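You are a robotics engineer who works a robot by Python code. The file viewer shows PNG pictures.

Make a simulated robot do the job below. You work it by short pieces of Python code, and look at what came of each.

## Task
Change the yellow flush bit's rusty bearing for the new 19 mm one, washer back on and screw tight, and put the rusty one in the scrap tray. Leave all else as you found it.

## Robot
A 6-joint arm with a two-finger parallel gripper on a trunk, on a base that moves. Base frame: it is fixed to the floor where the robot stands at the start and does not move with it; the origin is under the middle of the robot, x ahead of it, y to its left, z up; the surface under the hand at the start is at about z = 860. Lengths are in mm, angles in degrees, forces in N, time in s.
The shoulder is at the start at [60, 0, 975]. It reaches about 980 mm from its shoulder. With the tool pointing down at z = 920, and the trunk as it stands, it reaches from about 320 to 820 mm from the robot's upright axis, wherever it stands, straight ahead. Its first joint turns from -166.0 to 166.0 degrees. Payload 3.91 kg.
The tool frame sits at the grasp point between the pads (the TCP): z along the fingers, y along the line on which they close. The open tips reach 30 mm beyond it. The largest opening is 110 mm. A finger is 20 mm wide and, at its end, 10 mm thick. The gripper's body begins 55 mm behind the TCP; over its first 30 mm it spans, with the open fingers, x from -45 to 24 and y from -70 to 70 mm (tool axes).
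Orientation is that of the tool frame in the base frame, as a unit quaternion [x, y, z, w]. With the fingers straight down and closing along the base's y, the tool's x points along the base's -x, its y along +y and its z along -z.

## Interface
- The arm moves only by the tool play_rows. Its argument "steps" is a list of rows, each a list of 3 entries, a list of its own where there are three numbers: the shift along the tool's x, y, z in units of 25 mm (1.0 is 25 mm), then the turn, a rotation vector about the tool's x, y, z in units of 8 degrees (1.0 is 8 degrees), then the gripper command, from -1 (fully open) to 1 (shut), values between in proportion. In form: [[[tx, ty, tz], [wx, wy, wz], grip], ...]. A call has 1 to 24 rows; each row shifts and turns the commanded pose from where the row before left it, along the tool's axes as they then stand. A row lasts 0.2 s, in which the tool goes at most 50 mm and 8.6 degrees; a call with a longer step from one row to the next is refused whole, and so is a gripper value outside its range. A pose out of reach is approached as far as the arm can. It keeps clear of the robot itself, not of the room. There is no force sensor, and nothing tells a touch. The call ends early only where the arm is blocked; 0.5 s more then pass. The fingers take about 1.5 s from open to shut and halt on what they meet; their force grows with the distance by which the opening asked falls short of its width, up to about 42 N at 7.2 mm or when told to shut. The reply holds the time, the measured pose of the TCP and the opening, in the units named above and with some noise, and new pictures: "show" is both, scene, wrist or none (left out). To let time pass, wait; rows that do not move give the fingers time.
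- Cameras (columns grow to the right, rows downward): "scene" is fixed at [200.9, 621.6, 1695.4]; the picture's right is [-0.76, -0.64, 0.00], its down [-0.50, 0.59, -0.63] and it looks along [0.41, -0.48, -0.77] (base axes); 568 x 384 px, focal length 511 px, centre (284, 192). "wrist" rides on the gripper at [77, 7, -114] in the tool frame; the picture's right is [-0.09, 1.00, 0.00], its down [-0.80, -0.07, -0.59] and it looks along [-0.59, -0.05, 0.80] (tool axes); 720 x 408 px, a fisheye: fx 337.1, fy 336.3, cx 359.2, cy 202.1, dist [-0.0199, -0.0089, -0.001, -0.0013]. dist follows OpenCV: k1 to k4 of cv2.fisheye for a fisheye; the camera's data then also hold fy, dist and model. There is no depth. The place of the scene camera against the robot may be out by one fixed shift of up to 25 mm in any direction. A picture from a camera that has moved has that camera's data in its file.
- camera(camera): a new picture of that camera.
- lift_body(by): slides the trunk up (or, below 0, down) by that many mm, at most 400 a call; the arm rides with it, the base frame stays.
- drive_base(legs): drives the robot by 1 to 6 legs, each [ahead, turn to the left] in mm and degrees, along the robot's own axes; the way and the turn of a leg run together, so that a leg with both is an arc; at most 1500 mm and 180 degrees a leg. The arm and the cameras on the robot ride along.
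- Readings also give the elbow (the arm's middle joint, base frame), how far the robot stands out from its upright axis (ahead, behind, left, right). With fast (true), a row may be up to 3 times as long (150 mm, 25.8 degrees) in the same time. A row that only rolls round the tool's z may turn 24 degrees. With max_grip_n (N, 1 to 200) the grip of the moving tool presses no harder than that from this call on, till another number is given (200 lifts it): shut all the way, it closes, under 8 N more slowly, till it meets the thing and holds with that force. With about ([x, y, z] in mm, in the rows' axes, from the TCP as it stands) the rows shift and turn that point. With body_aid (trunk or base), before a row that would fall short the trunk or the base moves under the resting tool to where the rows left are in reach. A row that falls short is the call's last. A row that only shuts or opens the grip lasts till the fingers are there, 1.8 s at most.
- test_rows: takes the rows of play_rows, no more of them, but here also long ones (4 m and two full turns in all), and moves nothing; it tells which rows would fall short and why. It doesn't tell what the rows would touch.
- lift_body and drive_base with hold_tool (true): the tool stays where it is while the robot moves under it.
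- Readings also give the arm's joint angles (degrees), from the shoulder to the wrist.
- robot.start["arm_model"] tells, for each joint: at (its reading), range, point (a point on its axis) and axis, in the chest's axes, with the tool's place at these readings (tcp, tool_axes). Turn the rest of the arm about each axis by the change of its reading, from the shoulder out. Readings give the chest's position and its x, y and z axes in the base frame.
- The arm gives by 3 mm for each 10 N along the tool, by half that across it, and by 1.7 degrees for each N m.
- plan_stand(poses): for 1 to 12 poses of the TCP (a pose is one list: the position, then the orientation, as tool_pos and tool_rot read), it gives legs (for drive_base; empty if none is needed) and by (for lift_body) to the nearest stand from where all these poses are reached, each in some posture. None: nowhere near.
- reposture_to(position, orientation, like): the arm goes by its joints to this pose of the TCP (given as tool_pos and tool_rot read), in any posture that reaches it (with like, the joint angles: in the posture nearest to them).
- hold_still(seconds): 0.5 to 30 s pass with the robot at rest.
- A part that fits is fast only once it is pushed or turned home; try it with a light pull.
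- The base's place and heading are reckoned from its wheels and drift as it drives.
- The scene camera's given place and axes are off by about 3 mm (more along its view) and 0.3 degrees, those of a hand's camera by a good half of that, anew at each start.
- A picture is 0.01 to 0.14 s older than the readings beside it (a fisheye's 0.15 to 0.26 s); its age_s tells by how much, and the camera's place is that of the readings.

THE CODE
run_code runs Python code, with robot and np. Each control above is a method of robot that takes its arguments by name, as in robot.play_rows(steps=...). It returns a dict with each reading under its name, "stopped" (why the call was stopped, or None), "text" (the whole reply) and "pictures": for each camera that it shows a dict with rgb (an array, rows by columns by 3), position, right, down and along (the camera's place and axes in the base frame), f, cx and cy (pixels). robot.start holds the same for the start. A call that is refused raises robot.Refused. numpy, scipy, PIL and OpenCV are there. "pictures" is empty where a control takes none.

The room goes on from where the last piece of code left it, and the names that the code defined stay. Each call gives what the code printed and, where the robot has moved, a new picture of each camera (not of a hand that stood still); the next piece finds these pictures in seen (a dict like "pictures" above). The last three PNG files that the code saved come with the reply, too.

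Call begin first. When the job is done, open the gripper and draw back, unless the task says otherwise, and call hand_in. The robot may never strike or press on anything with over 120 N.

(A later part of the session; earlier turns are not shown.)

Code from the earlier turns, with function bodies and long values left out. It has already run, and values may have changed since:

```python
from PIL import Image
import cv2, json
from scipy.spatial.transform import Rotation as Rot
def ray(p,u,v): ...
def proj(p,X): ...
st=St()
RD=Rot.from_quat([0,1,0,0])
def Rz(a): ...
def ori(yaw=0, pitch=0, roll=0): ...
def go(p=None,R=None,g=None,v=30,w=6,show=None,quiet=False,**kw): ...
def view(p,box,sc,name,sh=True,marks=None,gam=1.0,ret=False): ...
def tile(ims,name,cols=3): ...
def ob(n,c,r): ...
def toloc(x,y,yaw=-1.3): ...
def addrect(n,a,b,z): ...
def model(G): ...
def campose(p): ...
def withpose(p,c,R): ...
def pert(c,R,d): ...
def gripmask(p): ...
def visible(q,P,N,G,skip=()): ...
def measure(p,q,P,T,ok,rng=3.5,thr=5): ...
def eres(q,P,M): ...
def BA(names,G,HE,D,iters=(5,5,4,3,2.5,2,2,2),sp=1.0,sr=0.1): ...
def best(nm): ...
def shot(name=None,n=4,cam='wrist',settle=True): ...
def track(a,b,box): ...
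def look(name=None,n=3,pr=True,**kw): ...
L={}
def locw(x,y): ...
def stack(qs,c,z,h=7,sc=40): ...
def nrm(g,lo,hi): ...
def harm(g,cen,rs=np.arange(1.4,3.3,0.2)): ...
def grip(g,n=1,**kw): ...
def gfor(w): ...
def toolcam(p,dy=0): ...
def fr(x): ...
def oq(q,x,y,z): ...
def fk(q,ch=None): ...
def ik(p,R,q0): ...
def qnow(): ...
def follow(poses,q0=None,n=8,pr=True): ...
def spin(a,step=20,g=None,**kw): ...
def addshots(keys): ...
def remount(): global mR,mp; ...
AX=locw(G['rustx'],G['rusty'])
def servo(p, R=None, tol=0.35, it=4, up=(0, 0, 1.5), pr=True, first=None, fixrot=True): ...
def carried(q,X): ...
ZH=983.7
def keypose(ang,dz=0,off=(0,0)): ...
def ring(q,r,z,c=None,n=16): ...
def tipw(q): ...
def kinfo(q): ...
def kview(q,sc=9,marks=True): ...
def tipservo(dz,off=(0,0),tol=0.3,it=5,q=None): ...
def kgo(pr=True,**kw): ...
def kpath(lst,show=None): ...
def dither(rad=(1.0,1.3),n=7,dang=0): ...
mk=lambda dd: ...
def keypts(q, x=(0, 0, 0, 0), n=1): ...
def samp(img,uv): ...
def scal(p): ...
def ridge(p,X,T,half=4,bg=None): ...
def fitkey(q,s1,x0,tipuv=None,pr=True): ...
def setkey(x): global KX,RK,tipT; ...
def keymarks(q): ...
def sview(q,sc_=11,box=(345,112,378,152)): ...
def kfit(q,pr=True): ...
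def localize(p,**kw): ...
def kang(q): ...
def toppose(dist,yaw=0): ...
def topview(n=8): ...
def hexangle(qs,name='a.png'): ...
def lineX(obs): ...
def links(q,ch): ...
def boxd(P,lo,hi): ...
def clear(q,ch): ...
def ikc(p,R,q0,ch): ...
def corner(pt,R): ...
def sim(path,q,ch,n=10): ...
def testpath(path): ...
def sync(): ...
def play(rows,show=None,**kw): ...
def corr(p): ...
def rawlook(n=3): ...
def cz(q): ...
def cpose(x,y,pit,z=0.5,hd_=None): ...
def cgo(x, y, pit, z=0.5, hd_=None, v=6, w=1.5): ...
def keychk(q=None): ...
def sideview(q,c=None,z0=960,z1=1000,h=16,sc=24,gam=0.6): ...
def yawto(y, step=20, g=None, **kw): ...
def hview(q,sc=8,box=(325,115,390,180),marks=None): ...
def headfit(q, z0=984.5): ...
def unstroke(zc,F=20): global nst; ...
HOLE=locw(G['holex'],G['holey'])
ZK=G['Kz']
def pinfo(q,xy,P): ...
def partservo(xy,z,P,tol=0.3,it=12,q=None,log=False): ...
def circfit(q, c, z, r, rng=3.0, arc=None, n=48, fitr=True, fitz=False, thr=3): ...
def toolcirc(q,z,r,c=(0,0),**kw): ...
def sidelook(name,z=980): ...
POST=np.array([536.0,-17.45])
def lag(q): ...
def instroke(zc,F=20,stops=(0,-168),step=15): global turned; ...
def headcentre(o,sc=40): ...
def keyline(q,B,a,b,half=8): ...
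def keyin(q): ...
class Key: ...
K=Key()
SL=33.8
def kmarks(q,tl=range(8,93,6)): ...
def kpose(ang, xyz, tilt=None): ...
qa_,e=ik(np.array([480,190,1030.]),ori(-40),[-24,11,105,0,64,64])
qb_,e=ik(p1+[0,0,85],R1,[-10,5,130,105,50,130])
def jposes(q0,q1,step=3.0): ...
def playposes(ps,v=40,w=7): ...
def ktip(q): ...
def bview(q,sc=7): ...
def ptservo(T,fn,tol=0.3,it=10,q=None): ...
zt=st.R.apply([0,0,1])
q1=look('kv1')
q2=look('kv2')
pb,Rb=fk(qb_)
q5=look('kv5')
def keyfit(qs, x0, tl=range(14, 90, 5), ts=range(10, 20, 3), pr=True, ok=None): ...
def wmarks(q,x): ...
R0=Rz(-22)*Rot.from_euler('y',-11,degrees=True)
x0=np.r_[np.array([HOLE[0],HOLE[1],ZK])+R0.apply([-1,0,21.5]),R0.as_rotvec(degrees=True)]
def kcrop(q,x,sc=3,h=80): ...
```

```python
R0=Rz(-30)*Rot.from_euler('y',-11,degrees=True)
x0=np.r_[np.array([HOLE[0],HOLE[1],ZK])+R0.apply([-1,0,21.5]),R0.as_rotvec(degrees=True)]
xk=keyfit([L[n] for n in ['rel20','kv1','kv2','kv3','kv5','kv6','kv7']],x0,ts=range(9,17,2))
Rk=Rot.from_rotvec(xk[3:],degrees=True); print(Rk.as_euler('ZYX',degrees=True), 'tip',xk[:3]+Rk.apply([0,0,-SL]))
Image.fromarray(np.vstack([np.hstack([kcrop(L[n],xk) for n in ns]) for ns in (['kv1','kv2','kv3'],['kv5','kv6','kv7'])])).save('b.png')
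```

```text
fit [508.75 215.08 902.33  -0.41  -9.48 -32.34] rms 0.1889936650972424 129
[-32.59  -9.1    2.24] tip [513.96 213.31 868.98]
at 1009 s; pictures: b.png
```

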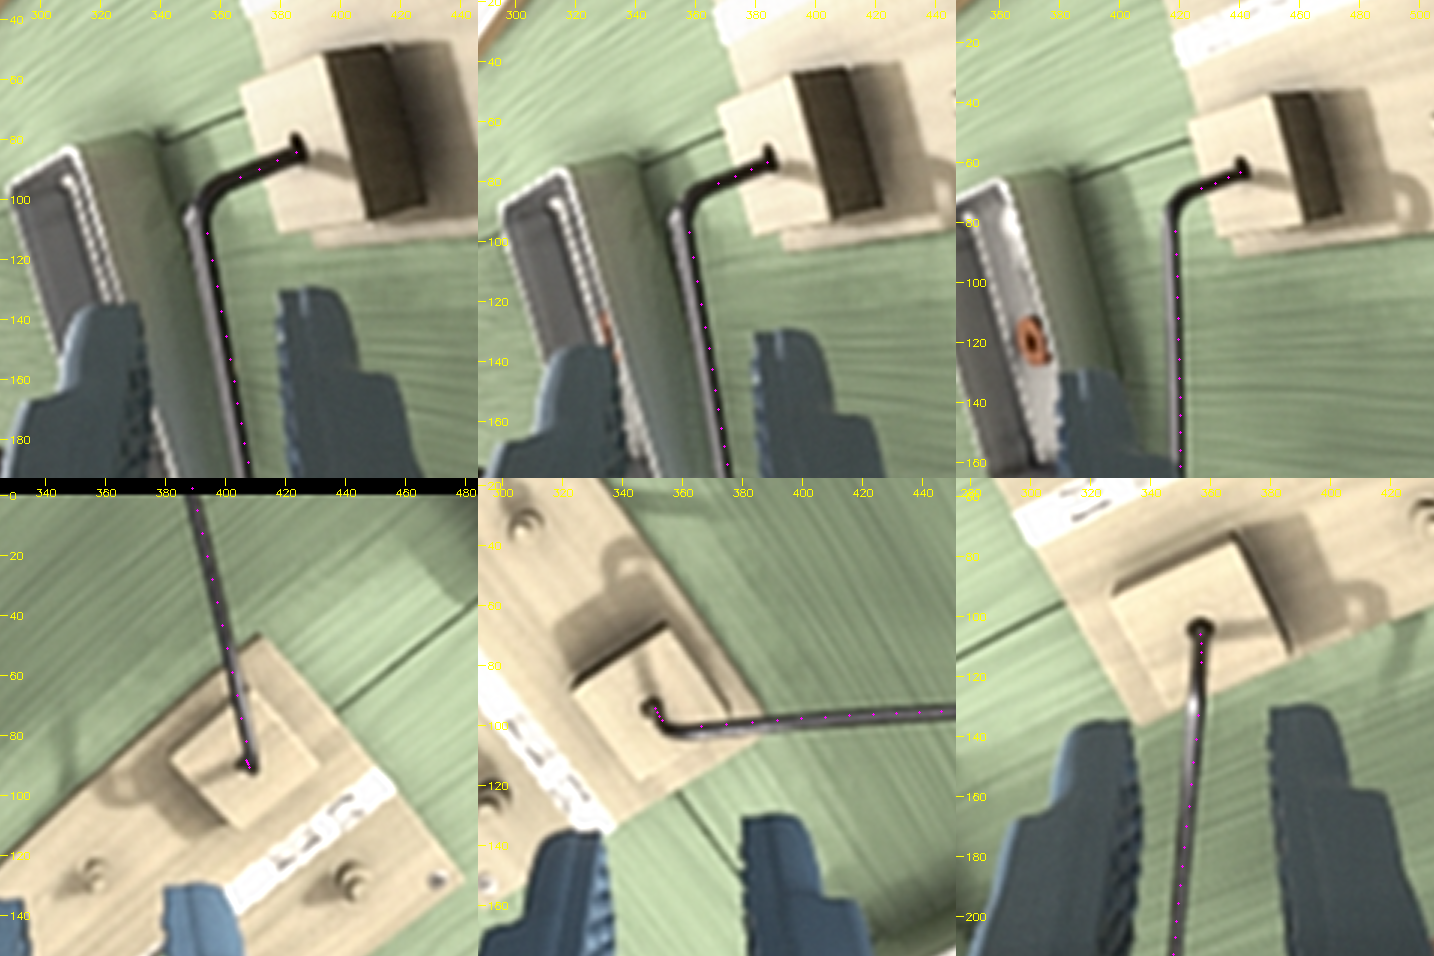

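```python
Bw=xk[:3]+[0,0,0.8]; Rk=Rot.from_euler('ZYX',[-32.3,-9.1,1.0],degrees=True)
a=Rk.apply([1,0,0]); b=Rk.apply([0,0,-1]); Rt=Rot.from_matrix(np.array([a,np.cross(b,a),b]).T)
Pt=Bw-Rt.apply([4.5,0,17.0]); print(Pt,(Rt*RD.inv()).as_euler('zyx',degrees=True))
off=L['kv7']['TP']-L['kv7']['cp']
go(Pt-off-30*b,Rt,quiet=True); q=look('kv8')
go(Pt-(q['TP']-q['cp'])-10*b,Rt,quiet=True,v=10); q=look('kv9')
print(q['TR'].inv().apply(Bw-q['TP']))
Image.fromarray(np.hstack([view(L[n],(300,70,420,240),5,None,gam=0.7,ret=True,marks=wmarks(L[n],np.r_[Bw,Rk.as_rotvec(degrees=True)])) for n in ('kv8','kv9')])).save('b.png')
```

```text
[502.57 218.64 919.2 ] [147.49  -8.22  -4.04]
true-cmd [ 0.62 -0.1   0.41] [0.21 0.05 0.3 ] read-cmd [ 0.83 -0.21  0.58] n 111 gap 20.1
true-cmd [ 0.11 -0.04  0.74] [0.23 0.05 0.25] read-cmd [0.58 0.26 0.14] n 106 gap 20.1
[ 4.99 -0.09 27.4 ]
at 1012 s; pictures: scene, wrist, b.png
```

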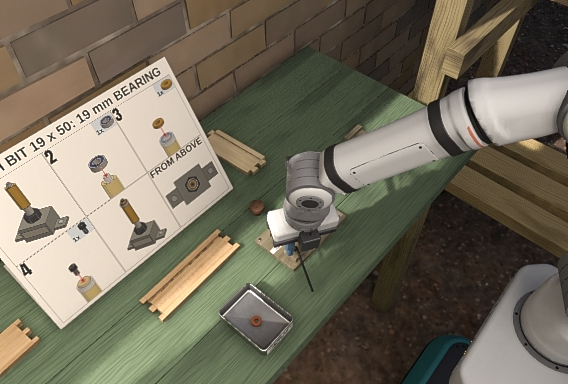

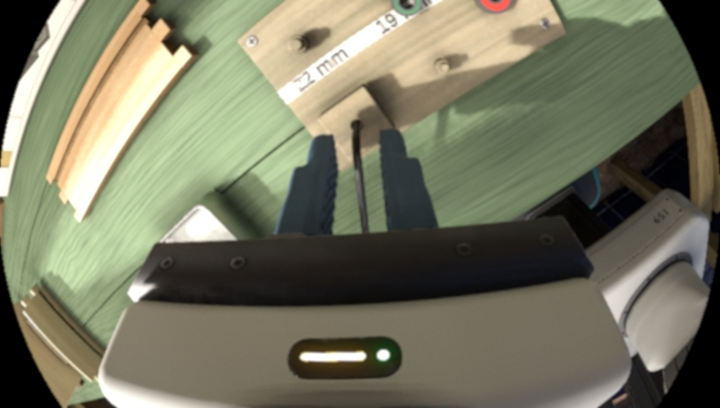

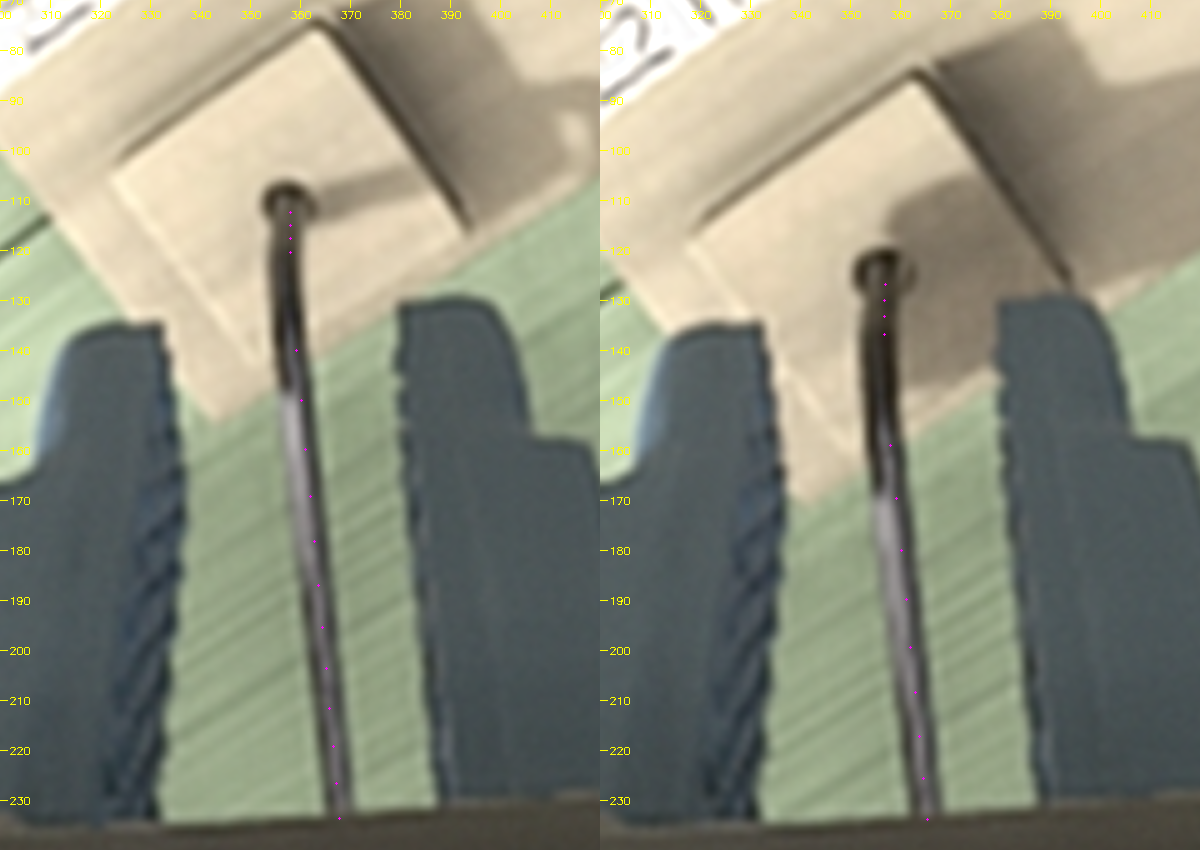

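```python
Bw2=Bw+Rt.apply([0,-0.4,0]); Pt=Bw2-Rt.apply([4.5,0,17.0])
go(Pt-(q['TP']-q['cp']),Rt,quiet=True,v=5); q=look('kv10')
e=q['TR'].inv().apply(Bw2-q['TP']); print(e)
if abs(e[1])>0.6 or abs(e[0]-4.5)>1.5 or abs(e[2]-17)>1.5:
    q=servo(Pt,tol=0.6,first=q); print(q['TR'].inv().apply(Bw2-q['TP']))
qpre=q
grip(gfor(9)); grip(1,max_grip_n=15); robot.hold_still(seconds=0.6); q=look('kv11')
xx=np.r_[Bw2,Rk.as_rotvec(degrees=True)]
Image.fromarray(np.hstack([view(p_,(300,70,420,240),5,None,gam=0.6,ret=True,marks=wmarks(p_,xx)) for p_ in (qpre,q)])).save('b.png')
```

```text
true-cmd [-0.04 -1.08  1.78] [0.19 0.17 0.25] read-cmd [ 0.93 -0.21  2.14] n 102 gap 20.1
[ 3.99 -0.89 17.96]
servo err [-0.04  0.52 -0.55] rot None its 1 n 102 gap 20.1
[ 4.93  0.49 16.49]
true-cmd [-0.24 -0.91  1.34] [-0.07  0.13  0.22] read-cmd [-0.02 -0.15  0.97] n 103 gap 3.6
at 1018 s; pictures: scene, wrist, b.png
```

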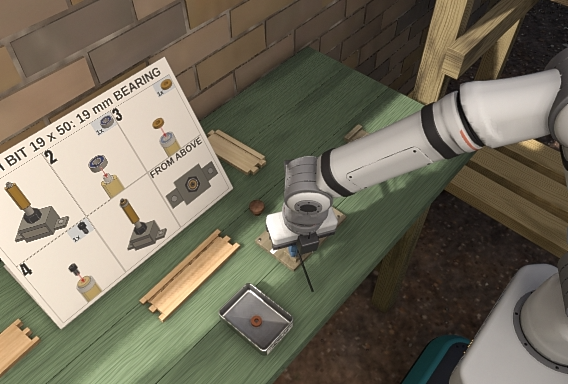

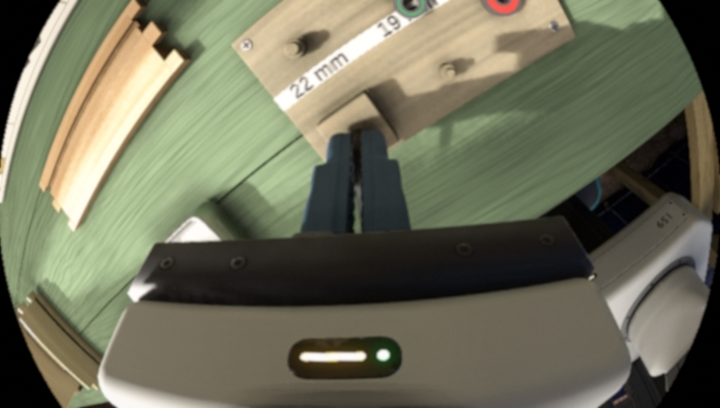

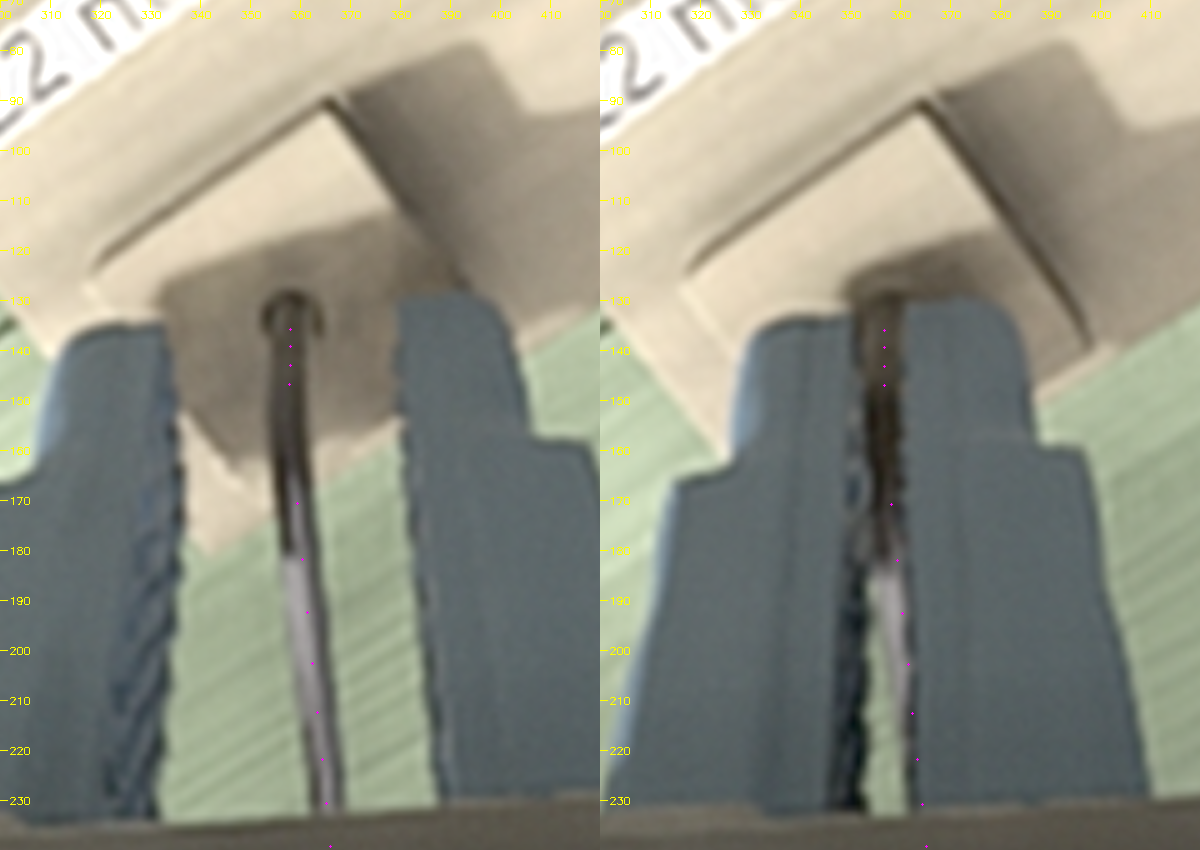

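```python
grip(1,max_grip_n=45); robot.hold_still(seconds=0.8); q=look('kv12')
K.B=q['TR'].inv().apply(Bw2-q['TP']); K.B[1]=0; K.a=np.array([1.,0,0]); K.b=np.array([0,0,1.]); print(K.B)
ims=[view(q,(320,90,400,240),5,None,gam=0.6,ret=True,marks=kmarks(q))]
go(st.p-7*b,v=3,quiet=True); q=look(); ims.append(view(q,(320,90,400,240),5,None,gam=0.6,ret=True,marks=kmarks(q)))
go(st.p-13*b,v=4,quiet=True); q=look('kv13'); ims.append(view(q,(320,90,400,240),5,None,gam=0.6,ret=True,marks=kmarks(q)))
Image.fromarray(np.hstack(ims)).save('b.png')
```

```text
true-cmd [-0.22 -1.01  1.37] [-0.11  0.18  0.21] read-cmd [-0.02 -0.25  0.97] n 104 gap 3.2
[ 4.78  0.   16.61]
true-cmd [ 0.66 -1.12  1.09] [ 0.11 -0.01  0.11] read-cmd [ 1.18  0.46 -0.14] n 103 gap 3.2
true-cmd [0.72 0.28 0.65] [ 0.06 -0.03  0.14] read-cmd [0.74 1.25 0.43] n 102 gap 3.2
at 1022 s; pictures: scene, wrist, b.png
```

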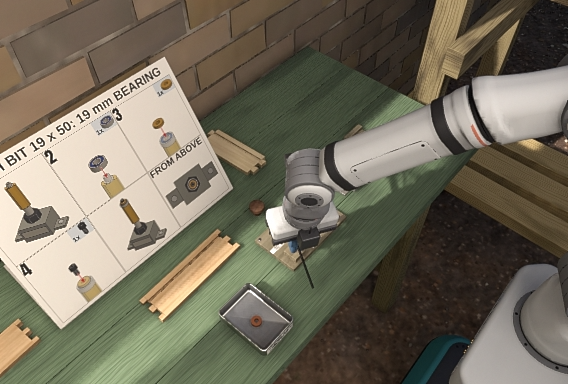

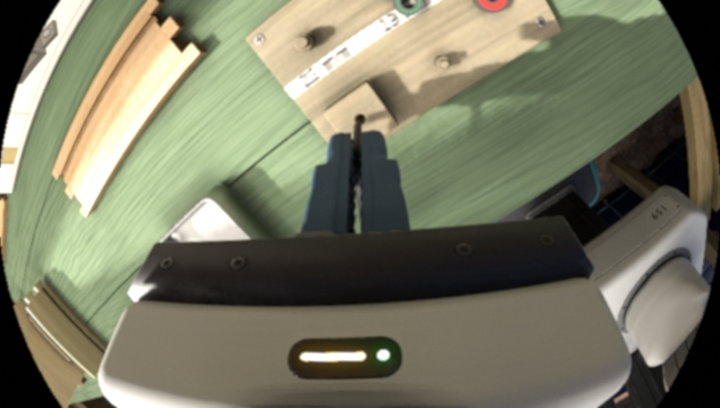

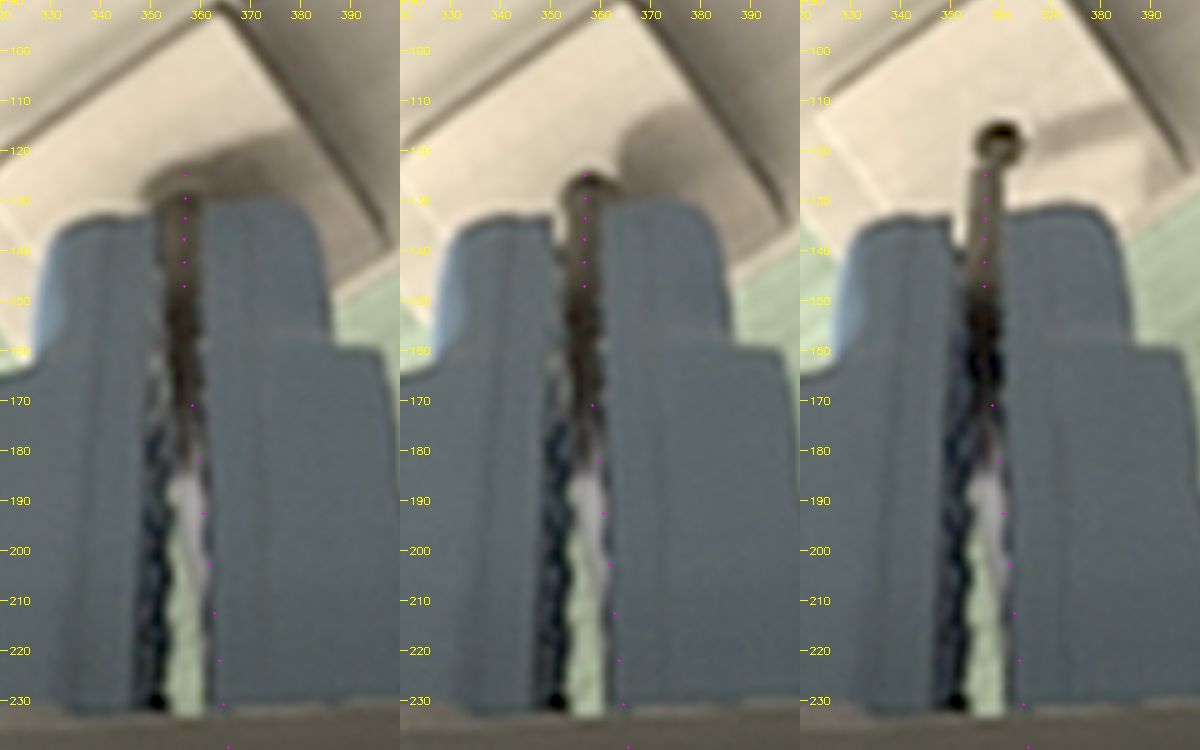

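```python
go(st.p+[0,0,6],quiet=True,v=6)
p_,R_=kpose(-32,[HOLE[0]+2,HOLE[1]-8,ZK+8]); print(p_,(R_*RD.inv()).as_euler('zyx',degrees=True))
go(p_,R_,v=6,w=3,quiet=True); q=look('tc0'); print(ktip(q))
def tview(q,sc=10,box=(335,100,380,140),extra=None):
    m=proj(q,ktip(q)[None]); 
    if extra is not None: m=np.vstack([m,extra])
    return view(q,box,sc,None,gam=0.7,ret=True,marks=m)
ims=[tview(q)]
go(st.p+[0,0,ZK+1.5-ktip(q)[2]],v=3,quiet=True); q=look('tc1'); print(ktip(q)); ims.append(tview(q))
for i in range(4):
    go(st.p+[0,0,-1.2],v=2,quiet=True); q=look('tc%d'%(i+2)); print(ktip(q)-[0,0,ZK]); ims.append(tview(q))
    if (q['TP']-q['cp'])[2]-(L['tc1']['TP']-L['tc1']['cp'])[2]>2.0: break
go(st.p+[0,0,6],v=4,quiet=True)
Image.fromarray(tile(ims,3) if False else np.vstack([np.hstack((ims+[ims[0]*0]*6)[i:i+3]) for i in (0,3)])).save('b.png')
```

```text
[510.54 208.19 940.47] [148.   0.  -0.]
true-cmd [ 1.67 -0.78  1.81] [ 0.05  0.01 -0.06] read-cmd [ 1.66 -1.39  0.53] n 111 gap 3.2
[516.25 204.91 891.86]
true-cmd [ 1.16 -1.33  1.33] [ 0.11 -0.06 -0.11] read-cmd [ 0.96 -1.69  0.54] n 106 gap 3.2
[515.8  204.41 883.07]
true-cmd [ 1.29 -1.26  2.04] [ 0.11 -0.1  -0.1 ] read-cmd [ 1.16 -1.59  1.24] n 106 gap 3.2
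[515.97 204.48   0.53]
true-cmd [ 0.84 -0.8   3.05] [ 0.01 -0.25 -0.01] read-cmd [ 0.96 -1.09  2.44] n 107 gap 3.2
[515.64 204.87   0.36]
true-cmd [ 0.73 -0.66  4.21] [-0.05 -0.33 -0.01] read-cmd [ 1.16 -0.79  4.34] n 108 gap 3.2
[515.61 204.95   0.32]
at 1029 s; pictures: scene, wrist, b.png
```

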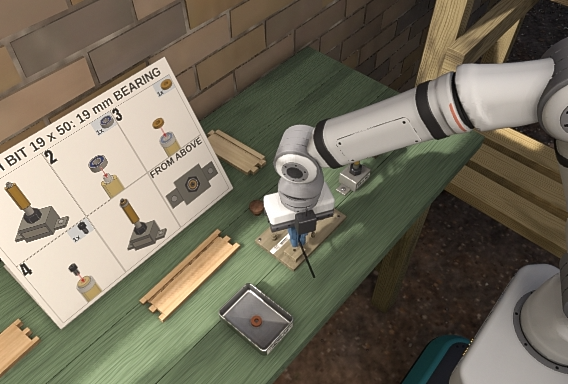

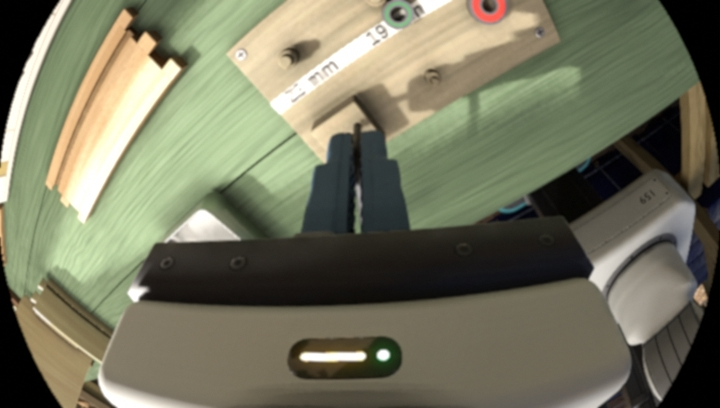

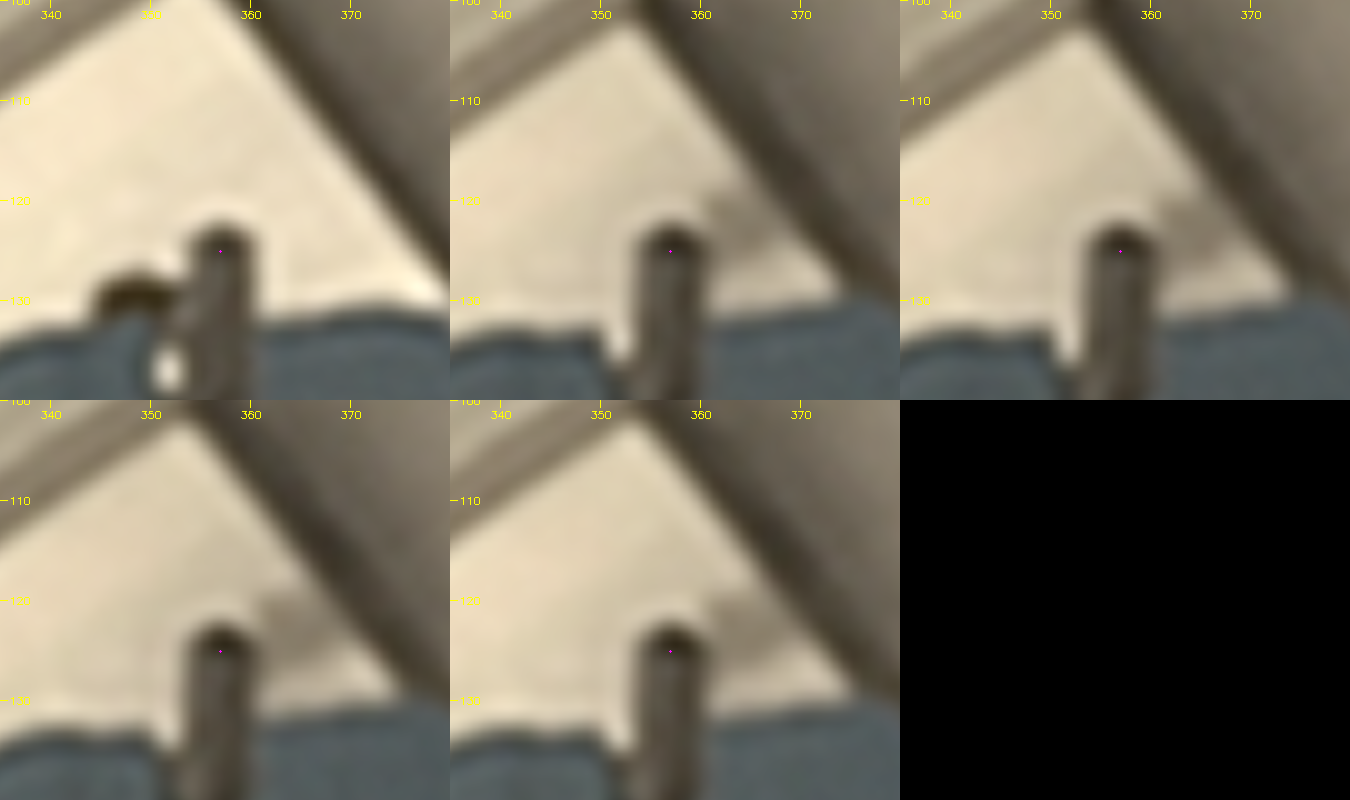

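```python
q=L['tc0']; o,d=ray(q,357.1,125.3); o=q['TR'].inv().apply(o-q['TP']); d=q['TR'].inv().apply(d); tp=o+d*(50.85-o[2])/d[2]; print(tp)
K.B=tp-SL*K.b
p_,R_=kpose(85-180,[AX[0],AX[1],ZH+18]); print(p_)
go([st.p[0],st.p[1],1065],v=15,quiet=True)
yawto(85,step=8)
go([p_[0],p_[1],1065],R_,v=15,quiet=True); go(p_,R_,v=6,quiet=True); q=look('sc0'); print(ktip(q),qnow())
def sview(q,sc=10,box=(335,95,380,140),z=984.0):
    m=np.vstack([proj(q,ktip(q)[None]),ring(q,4,z,POST,16),proj(q,np.array([[POST[0],POST[1],z]]))])
    return view(q,box,sc,None,gam=0.6,ret=True,marks=m)
Image.fromarray(np.hstack([sview(q,14,(335,90,380,140)),view(q,(335,90,380,140),14,None,gam=0.6,ret=True)])).save('b.png')
```

```text
[ 4.45  0.01 50.85]
[ 536.3   -12.85 1052.55]
true-cmd [0.67 0.07 1.33] [0.19 0.   0.19] read-cmd [0.8  0.55 0.95] n 71 gap 3.2
[ 536.58  -17.06 1003.02] [  1.6  11.8  99.6   0.2  68.5 -86.8]
at 1038 s; pictures: scene, wrist, b.png
```

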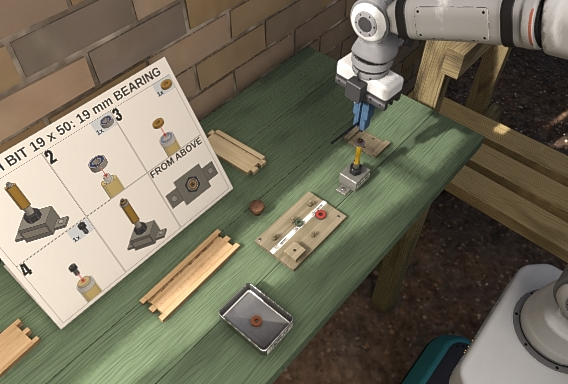

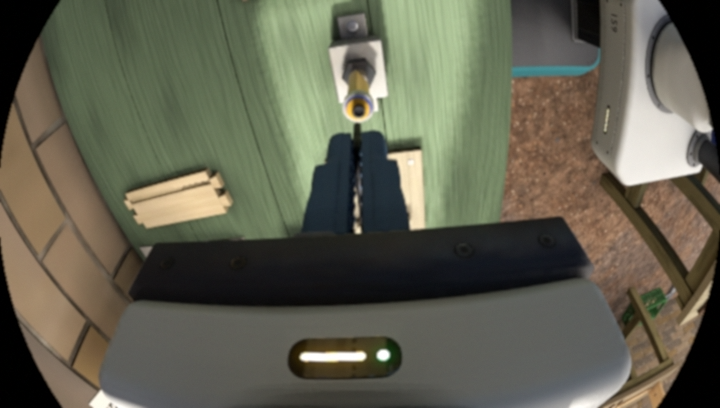

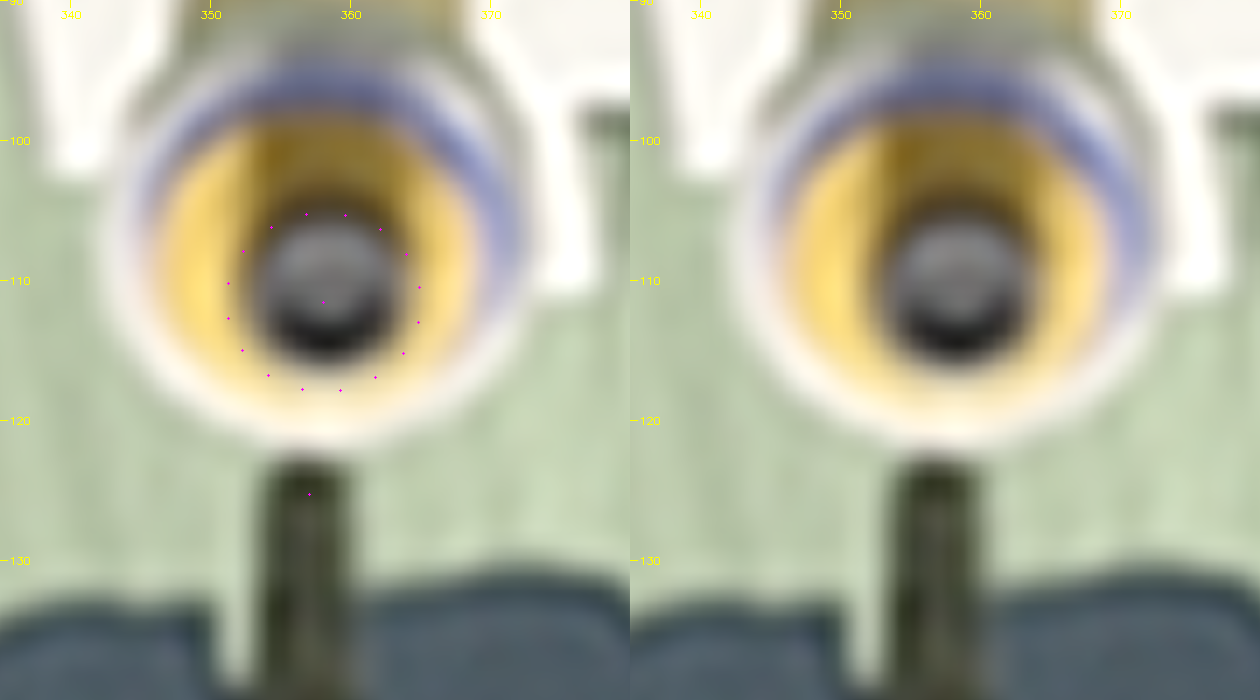

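```python
SC=np.array([535.95,-17.4])
q=ptservo([SC[0],SC[1],986.3],ktip,tol=0.3,q=q); ims=[sview(q,10,(335,100,380,140))]; print(ktip(q),q['TP']-q['cp'])
off0=q['TP']-q['cp']
for i in range(3):
    go(st.p+[0,0,-1.6],v=2,quiet=True); q=look(); print(ktip(q)); ims.append(sview(q,10,(335,100,380,140)))
Image.fromarray(np.vstack([np.hstack(ims[:2]),np.hstack(ims[2:])])).save('b.png')
```

```text
pt err [-0.01 -0.11 -0.01] its 9 gap 3.2 n 67
[535.94 -17.51 986.29] [ 0.55 -0.52  1.39]
true-cmd [ 0.69 -0.76  1.76] [0.16 0.01 0.18] read-cmd [ 1.31 -0.15  1.15] n 67 gap 3.2
[536.09 -17.71 985.05]
true-cmd [ 0.7  -0.76  2.88] [ 0.13 -0.03  0.18] read-cmd [ 1.51 -0.55  1.95] n 67 gap 3.2
[536.14 -17.73 984.57]
true-cmd [ 0.67 -0.72  4.52] [ 0.11 -0.1   0.18] read-cmd [ 1.41 -0.55  3.55] n 67 gap 3.2
[536.17 -17.72 984.61]
at 1055 s; pictures: scene, wrist, b.png
```

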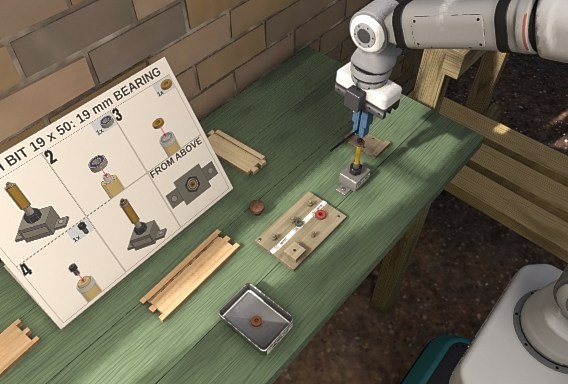

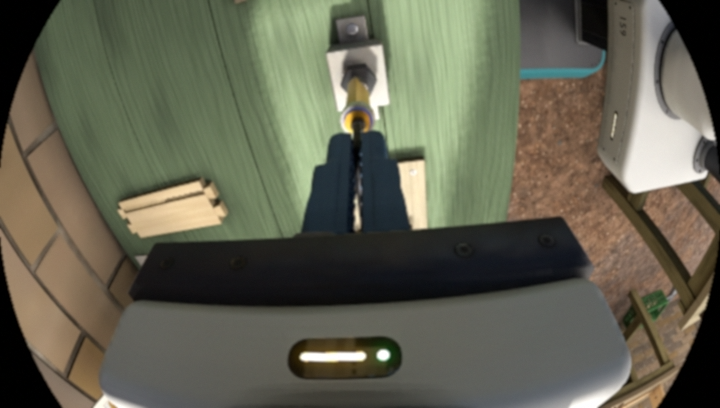

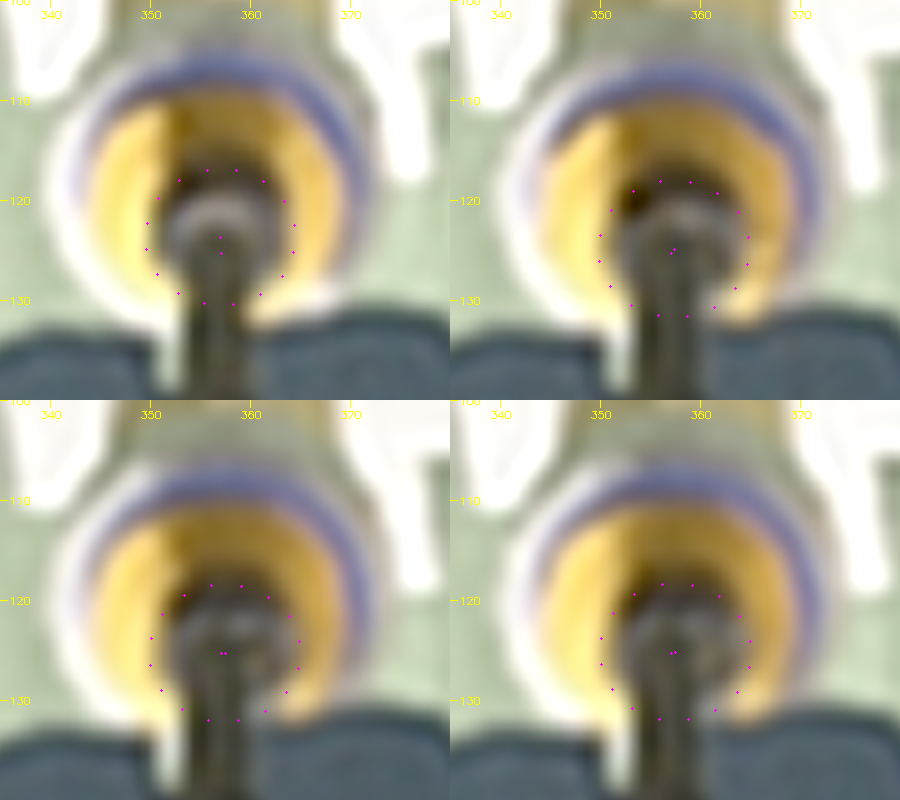

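```python
def tipturn(deg,d=(0,0,0),w=4):
    # turn about the key's short arm (world z, + = anticlockwise from above) and shift by d
    t=st.p+st.R.apply(K.B+SL*K.b); Rn=Rz(deg)*st.R; pn=t+np.array(d,float)-Rn.apply(K.B+SL*K.b)
    go(pn,Rn,v=3,w=w,quiet=True)
def kyaw(R): return (R*RD.inv()).as_euler('zyx',degrees=True)[0].round(1)
def kinfo(q):
    t=ktip(q); c=q['cp']+q['cR'].apply(K.B+SL*K.b)
    print('yaw',kyaw(q['cR']),'tip-SC',(t[:2]-SC).round(2),'z',t[2].round(2),'tip-cmd',(t-c).round(2),'rot',(q['TR']*q['cR'].inv()).as_rotvec(degrees=True).round(2),'gap',q['gap'],'n',q['nM'])
go(st.p+[-0.45,0.3,1.3],v=3,quiet=True); q=look(pr=False); kinfo(q); ims=[sview(q,8,(335,100,380,140))]
for i in range(5):
    if ktip(q)[2]<983.9: break
    tipturn(-10); q=look(pr=False); kinfo(q); ims.append(sview(q,8,(335,100,380,140)))
Image.fromarray(np.vstack([np.hstack((ims+[ims[0]*0]*6)[i:i+3]) for i in (0,3)])).save('b.png')
```

```text
yaw 85.0 tip-SC [-0.13  0.28] z 984.11 tip-cmd [ 0.87 -0.33  2.71] rot [-0.04 -0.11  0.23] gap 3.2 n 68
yaw 75.0 tip-SC [-0.06  0.29] z 983.28 tip-cmd [ 0.94 -0.32  1.88] rot [ 0.07 -0.26  0.24] gap 3.2 n 90
at 1057 s; pictures: scene, wrist, b.png
```

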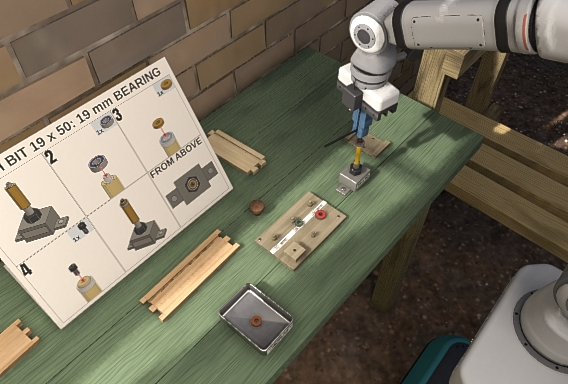

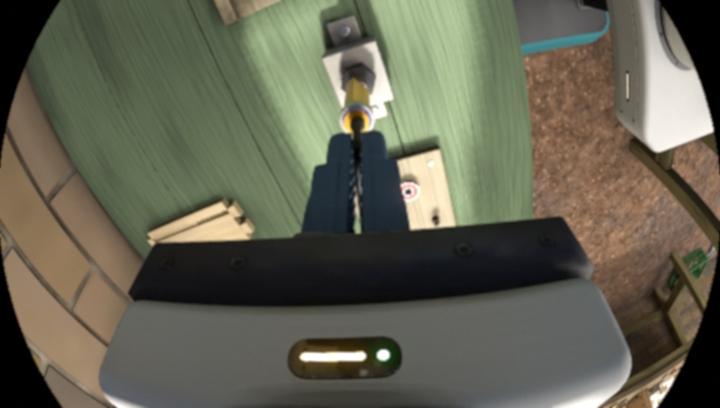

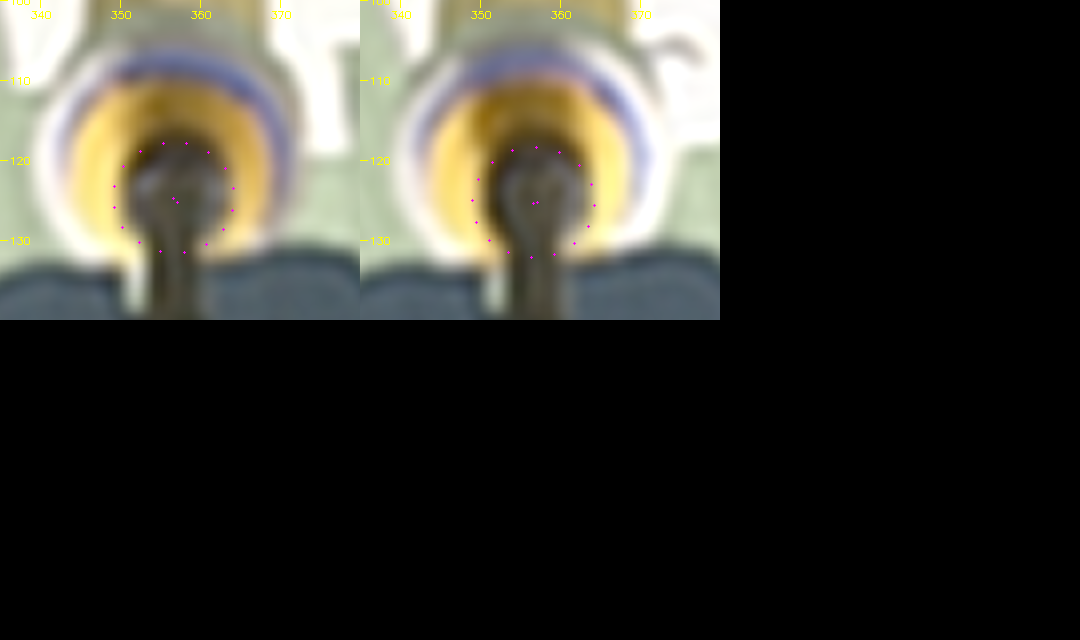

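```python
for i in range(3):
    go(st.p+[0,0,-1.3],v=2,quiet=True); q=look(pr=False); kinfo(q)
    if (q['TP']-q['cp'])[2]>3.3: break
Image.fromarray(sview(q,10,(335,100,380,140))).save('b.png')
```

```text
yaw 75.0 tip-SC [-0.15  0.37] z 983.24 tip-cmd [ 0.86 -0.24  3.13] rot [ 0.12 -0.49  0.26] gap 3.2 n 91
yaw 75.0 tip-SC [0.24 0.11] z 983.15 tip-cmd [ 1.24 -0.5   4.34] rot [ 0.24 -0.32  0.28] gap 3.2 n 91
at 1059 s; pictures: scene, wrist, b.png
```

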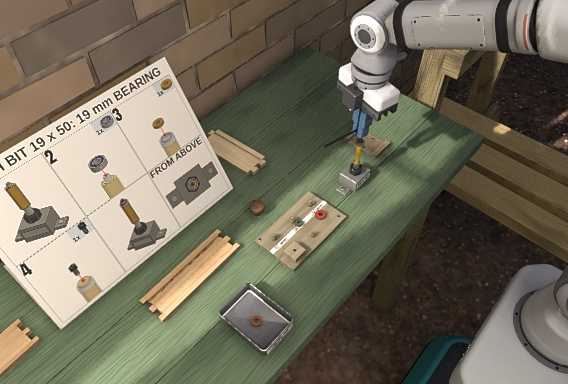

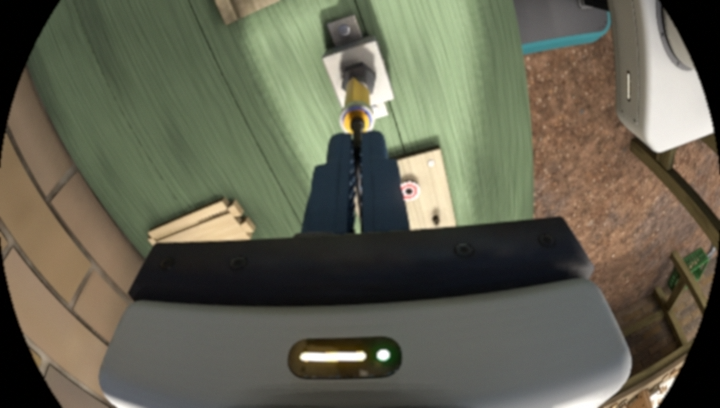

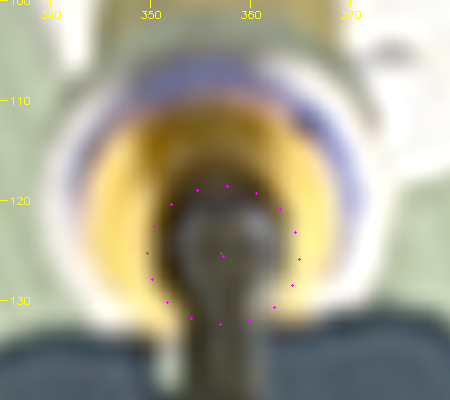

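```python
def wfit(q):
    # image position of the washer's centre (yellow blob's upper half), relative measure of depth
    im=q['img'][100:135,338:378].astype(float); y=(im[...,0]-im[...,2])/(im.sum(2)+1)
    y=cv2.resize(y,None,fx=5,fy=5,interpolation=cv2.INTER_CUBIC); col=y[:,75:115].mean(1)
    i=np.argmax(col[20:]>0.12)+20; return round(100+(i-2)/5,1)
go(st.p+[0,0,1.3],v=2,quiet=True); q=look(pr=False); kinfo(q); print(wfit(q)); ims=[sview(q,8,(335,100,380,140))]
for i in range(5):
    tipturn(-10); q=look(pr=False); kinfo(q); print(wfit(q),'read',(q['tp']-q['cp']).round(1)); ims.append(sview(q,8,(335,100,380,140)))
    if (q['TP']-q['cp'])[2]<1.8: break
Image.fromarray(np.vstack([np.hstack((ims+[ims[0]*0]*6)[i:i+3]) for i in (0,3)])).save('b.png')
```

```text
yaw 75.0 tip-SC [-0.    0.35] z 983.08 tip-cmd [ 1.   -0.26  2.98] rot [0.18 0.17 0.21] gap 3.2 n 90
110.0
yaw 65.0 tip-SC [0.13 0.34] z 982.03 tip-cmd [ 1.13 -0.27  1.93] rot [-0.03 -0.04  0.26] gap 3.2 n 141
111.4 read [1.8 0.8 0.7]
yaw 55.0 tip-SC [-0.04  0.46] z 980.68 tip-cmd [ 0.96 -0.15  0.57] rot [-0.    0.09  0.16] gap 3.2 n 170
112.2 read [2.2 1.3 1.5]
at 1063 s; pictures: scene, wrist, b.png
```

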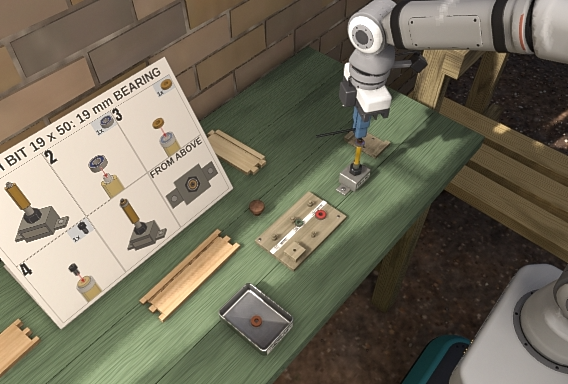

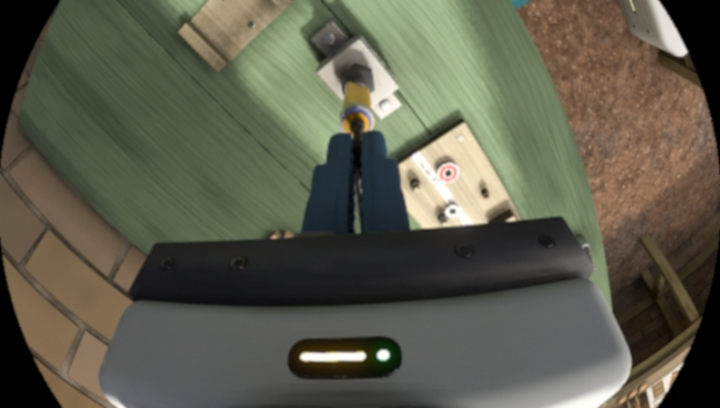

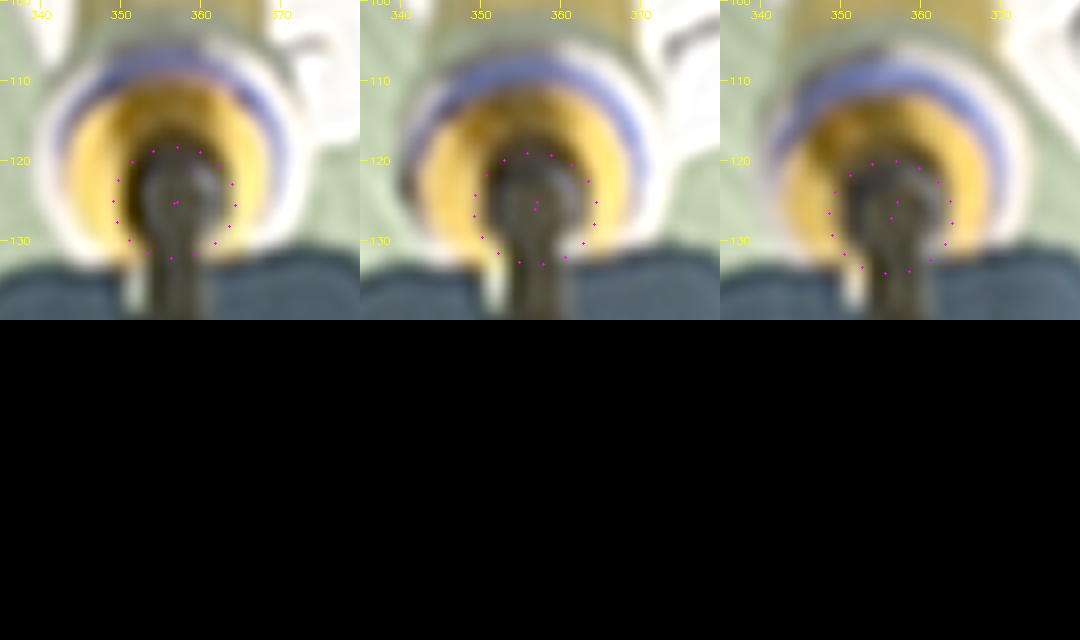

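```python
go(st.p+[0,0,-1.5],v=2,quiet=True); q=look(pr=False); kinfo(q); print(wfit(q)); ims=[sview(q,8,(335,100,380,140))]
def lagr(q): return (Rot.from_quat(st.last['tool_rot'])*st.R.inv()).as_rotvec(degrees=True)[2].round(2)
TT=[]
for i in range(5):
    tipturn(-6,w=2); q=look(pr=False); kinfo(q); print('   ',wfit(q),'lag read',lagr(q)); TT.append(q); ims.append(sview(q,8,(335,100,380,140)))
    if lag(q)>0.75: break
Image.fromarray(np.vstack([np.hstack((ims+[ims[0]*0]*6)[i:i+3]) for i in (0,3)])).save('b.png')
```

```text
yaw 55.0 tip-SC [0.09 0.58] z 980.48 tip-cmd [ 1.09 -0.03  1.88] rot [0.09 0.03 0.18] gap 3.2 n 168
112.2
yaw 49.0 tip-SC [-0.06  0.31] z 980.62 tip-cmd [ 0.94 -0.3   2.02] rot [-0.06 -0.08  0.17] gap 3.2 n 206
    112.0 lag read 0.18
yaw 43.0 tip-SC [0.2  0.05] z 980.37 tip-cmd [ 1.2  -0.56  1.76] rot [-0.06  0.09  0.09] gap 3.2 n 252
    112.0 lag read 0.07
yaw 37.0 tip-SC [0.16 0.28] z 980.45 tip-cmd [ 1.16 -0.33  1.84] rot [-0.03 -0.04  0.19] gap 3.2 n 285
    112.0 lag read 0.2
yaw 31.0 tip-SC [0.42 0.35] z 980.32 tip-cmd [ 1.42 -0.26  1.72] rot [-0.09  0.2   0.17] gap 3.2 n 297
    112.0 lag read 0.21
yaw 25.0 tip-SC [0.42 0.29] z 980.25 tip-cmd [ 1.42 -0.32  1.65] rot [0.12 0.1  0.24] gap 3.2 n 305
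    112.0 lag read 0.18
at 1071 s; pictures: scene, wrist, b.png
```

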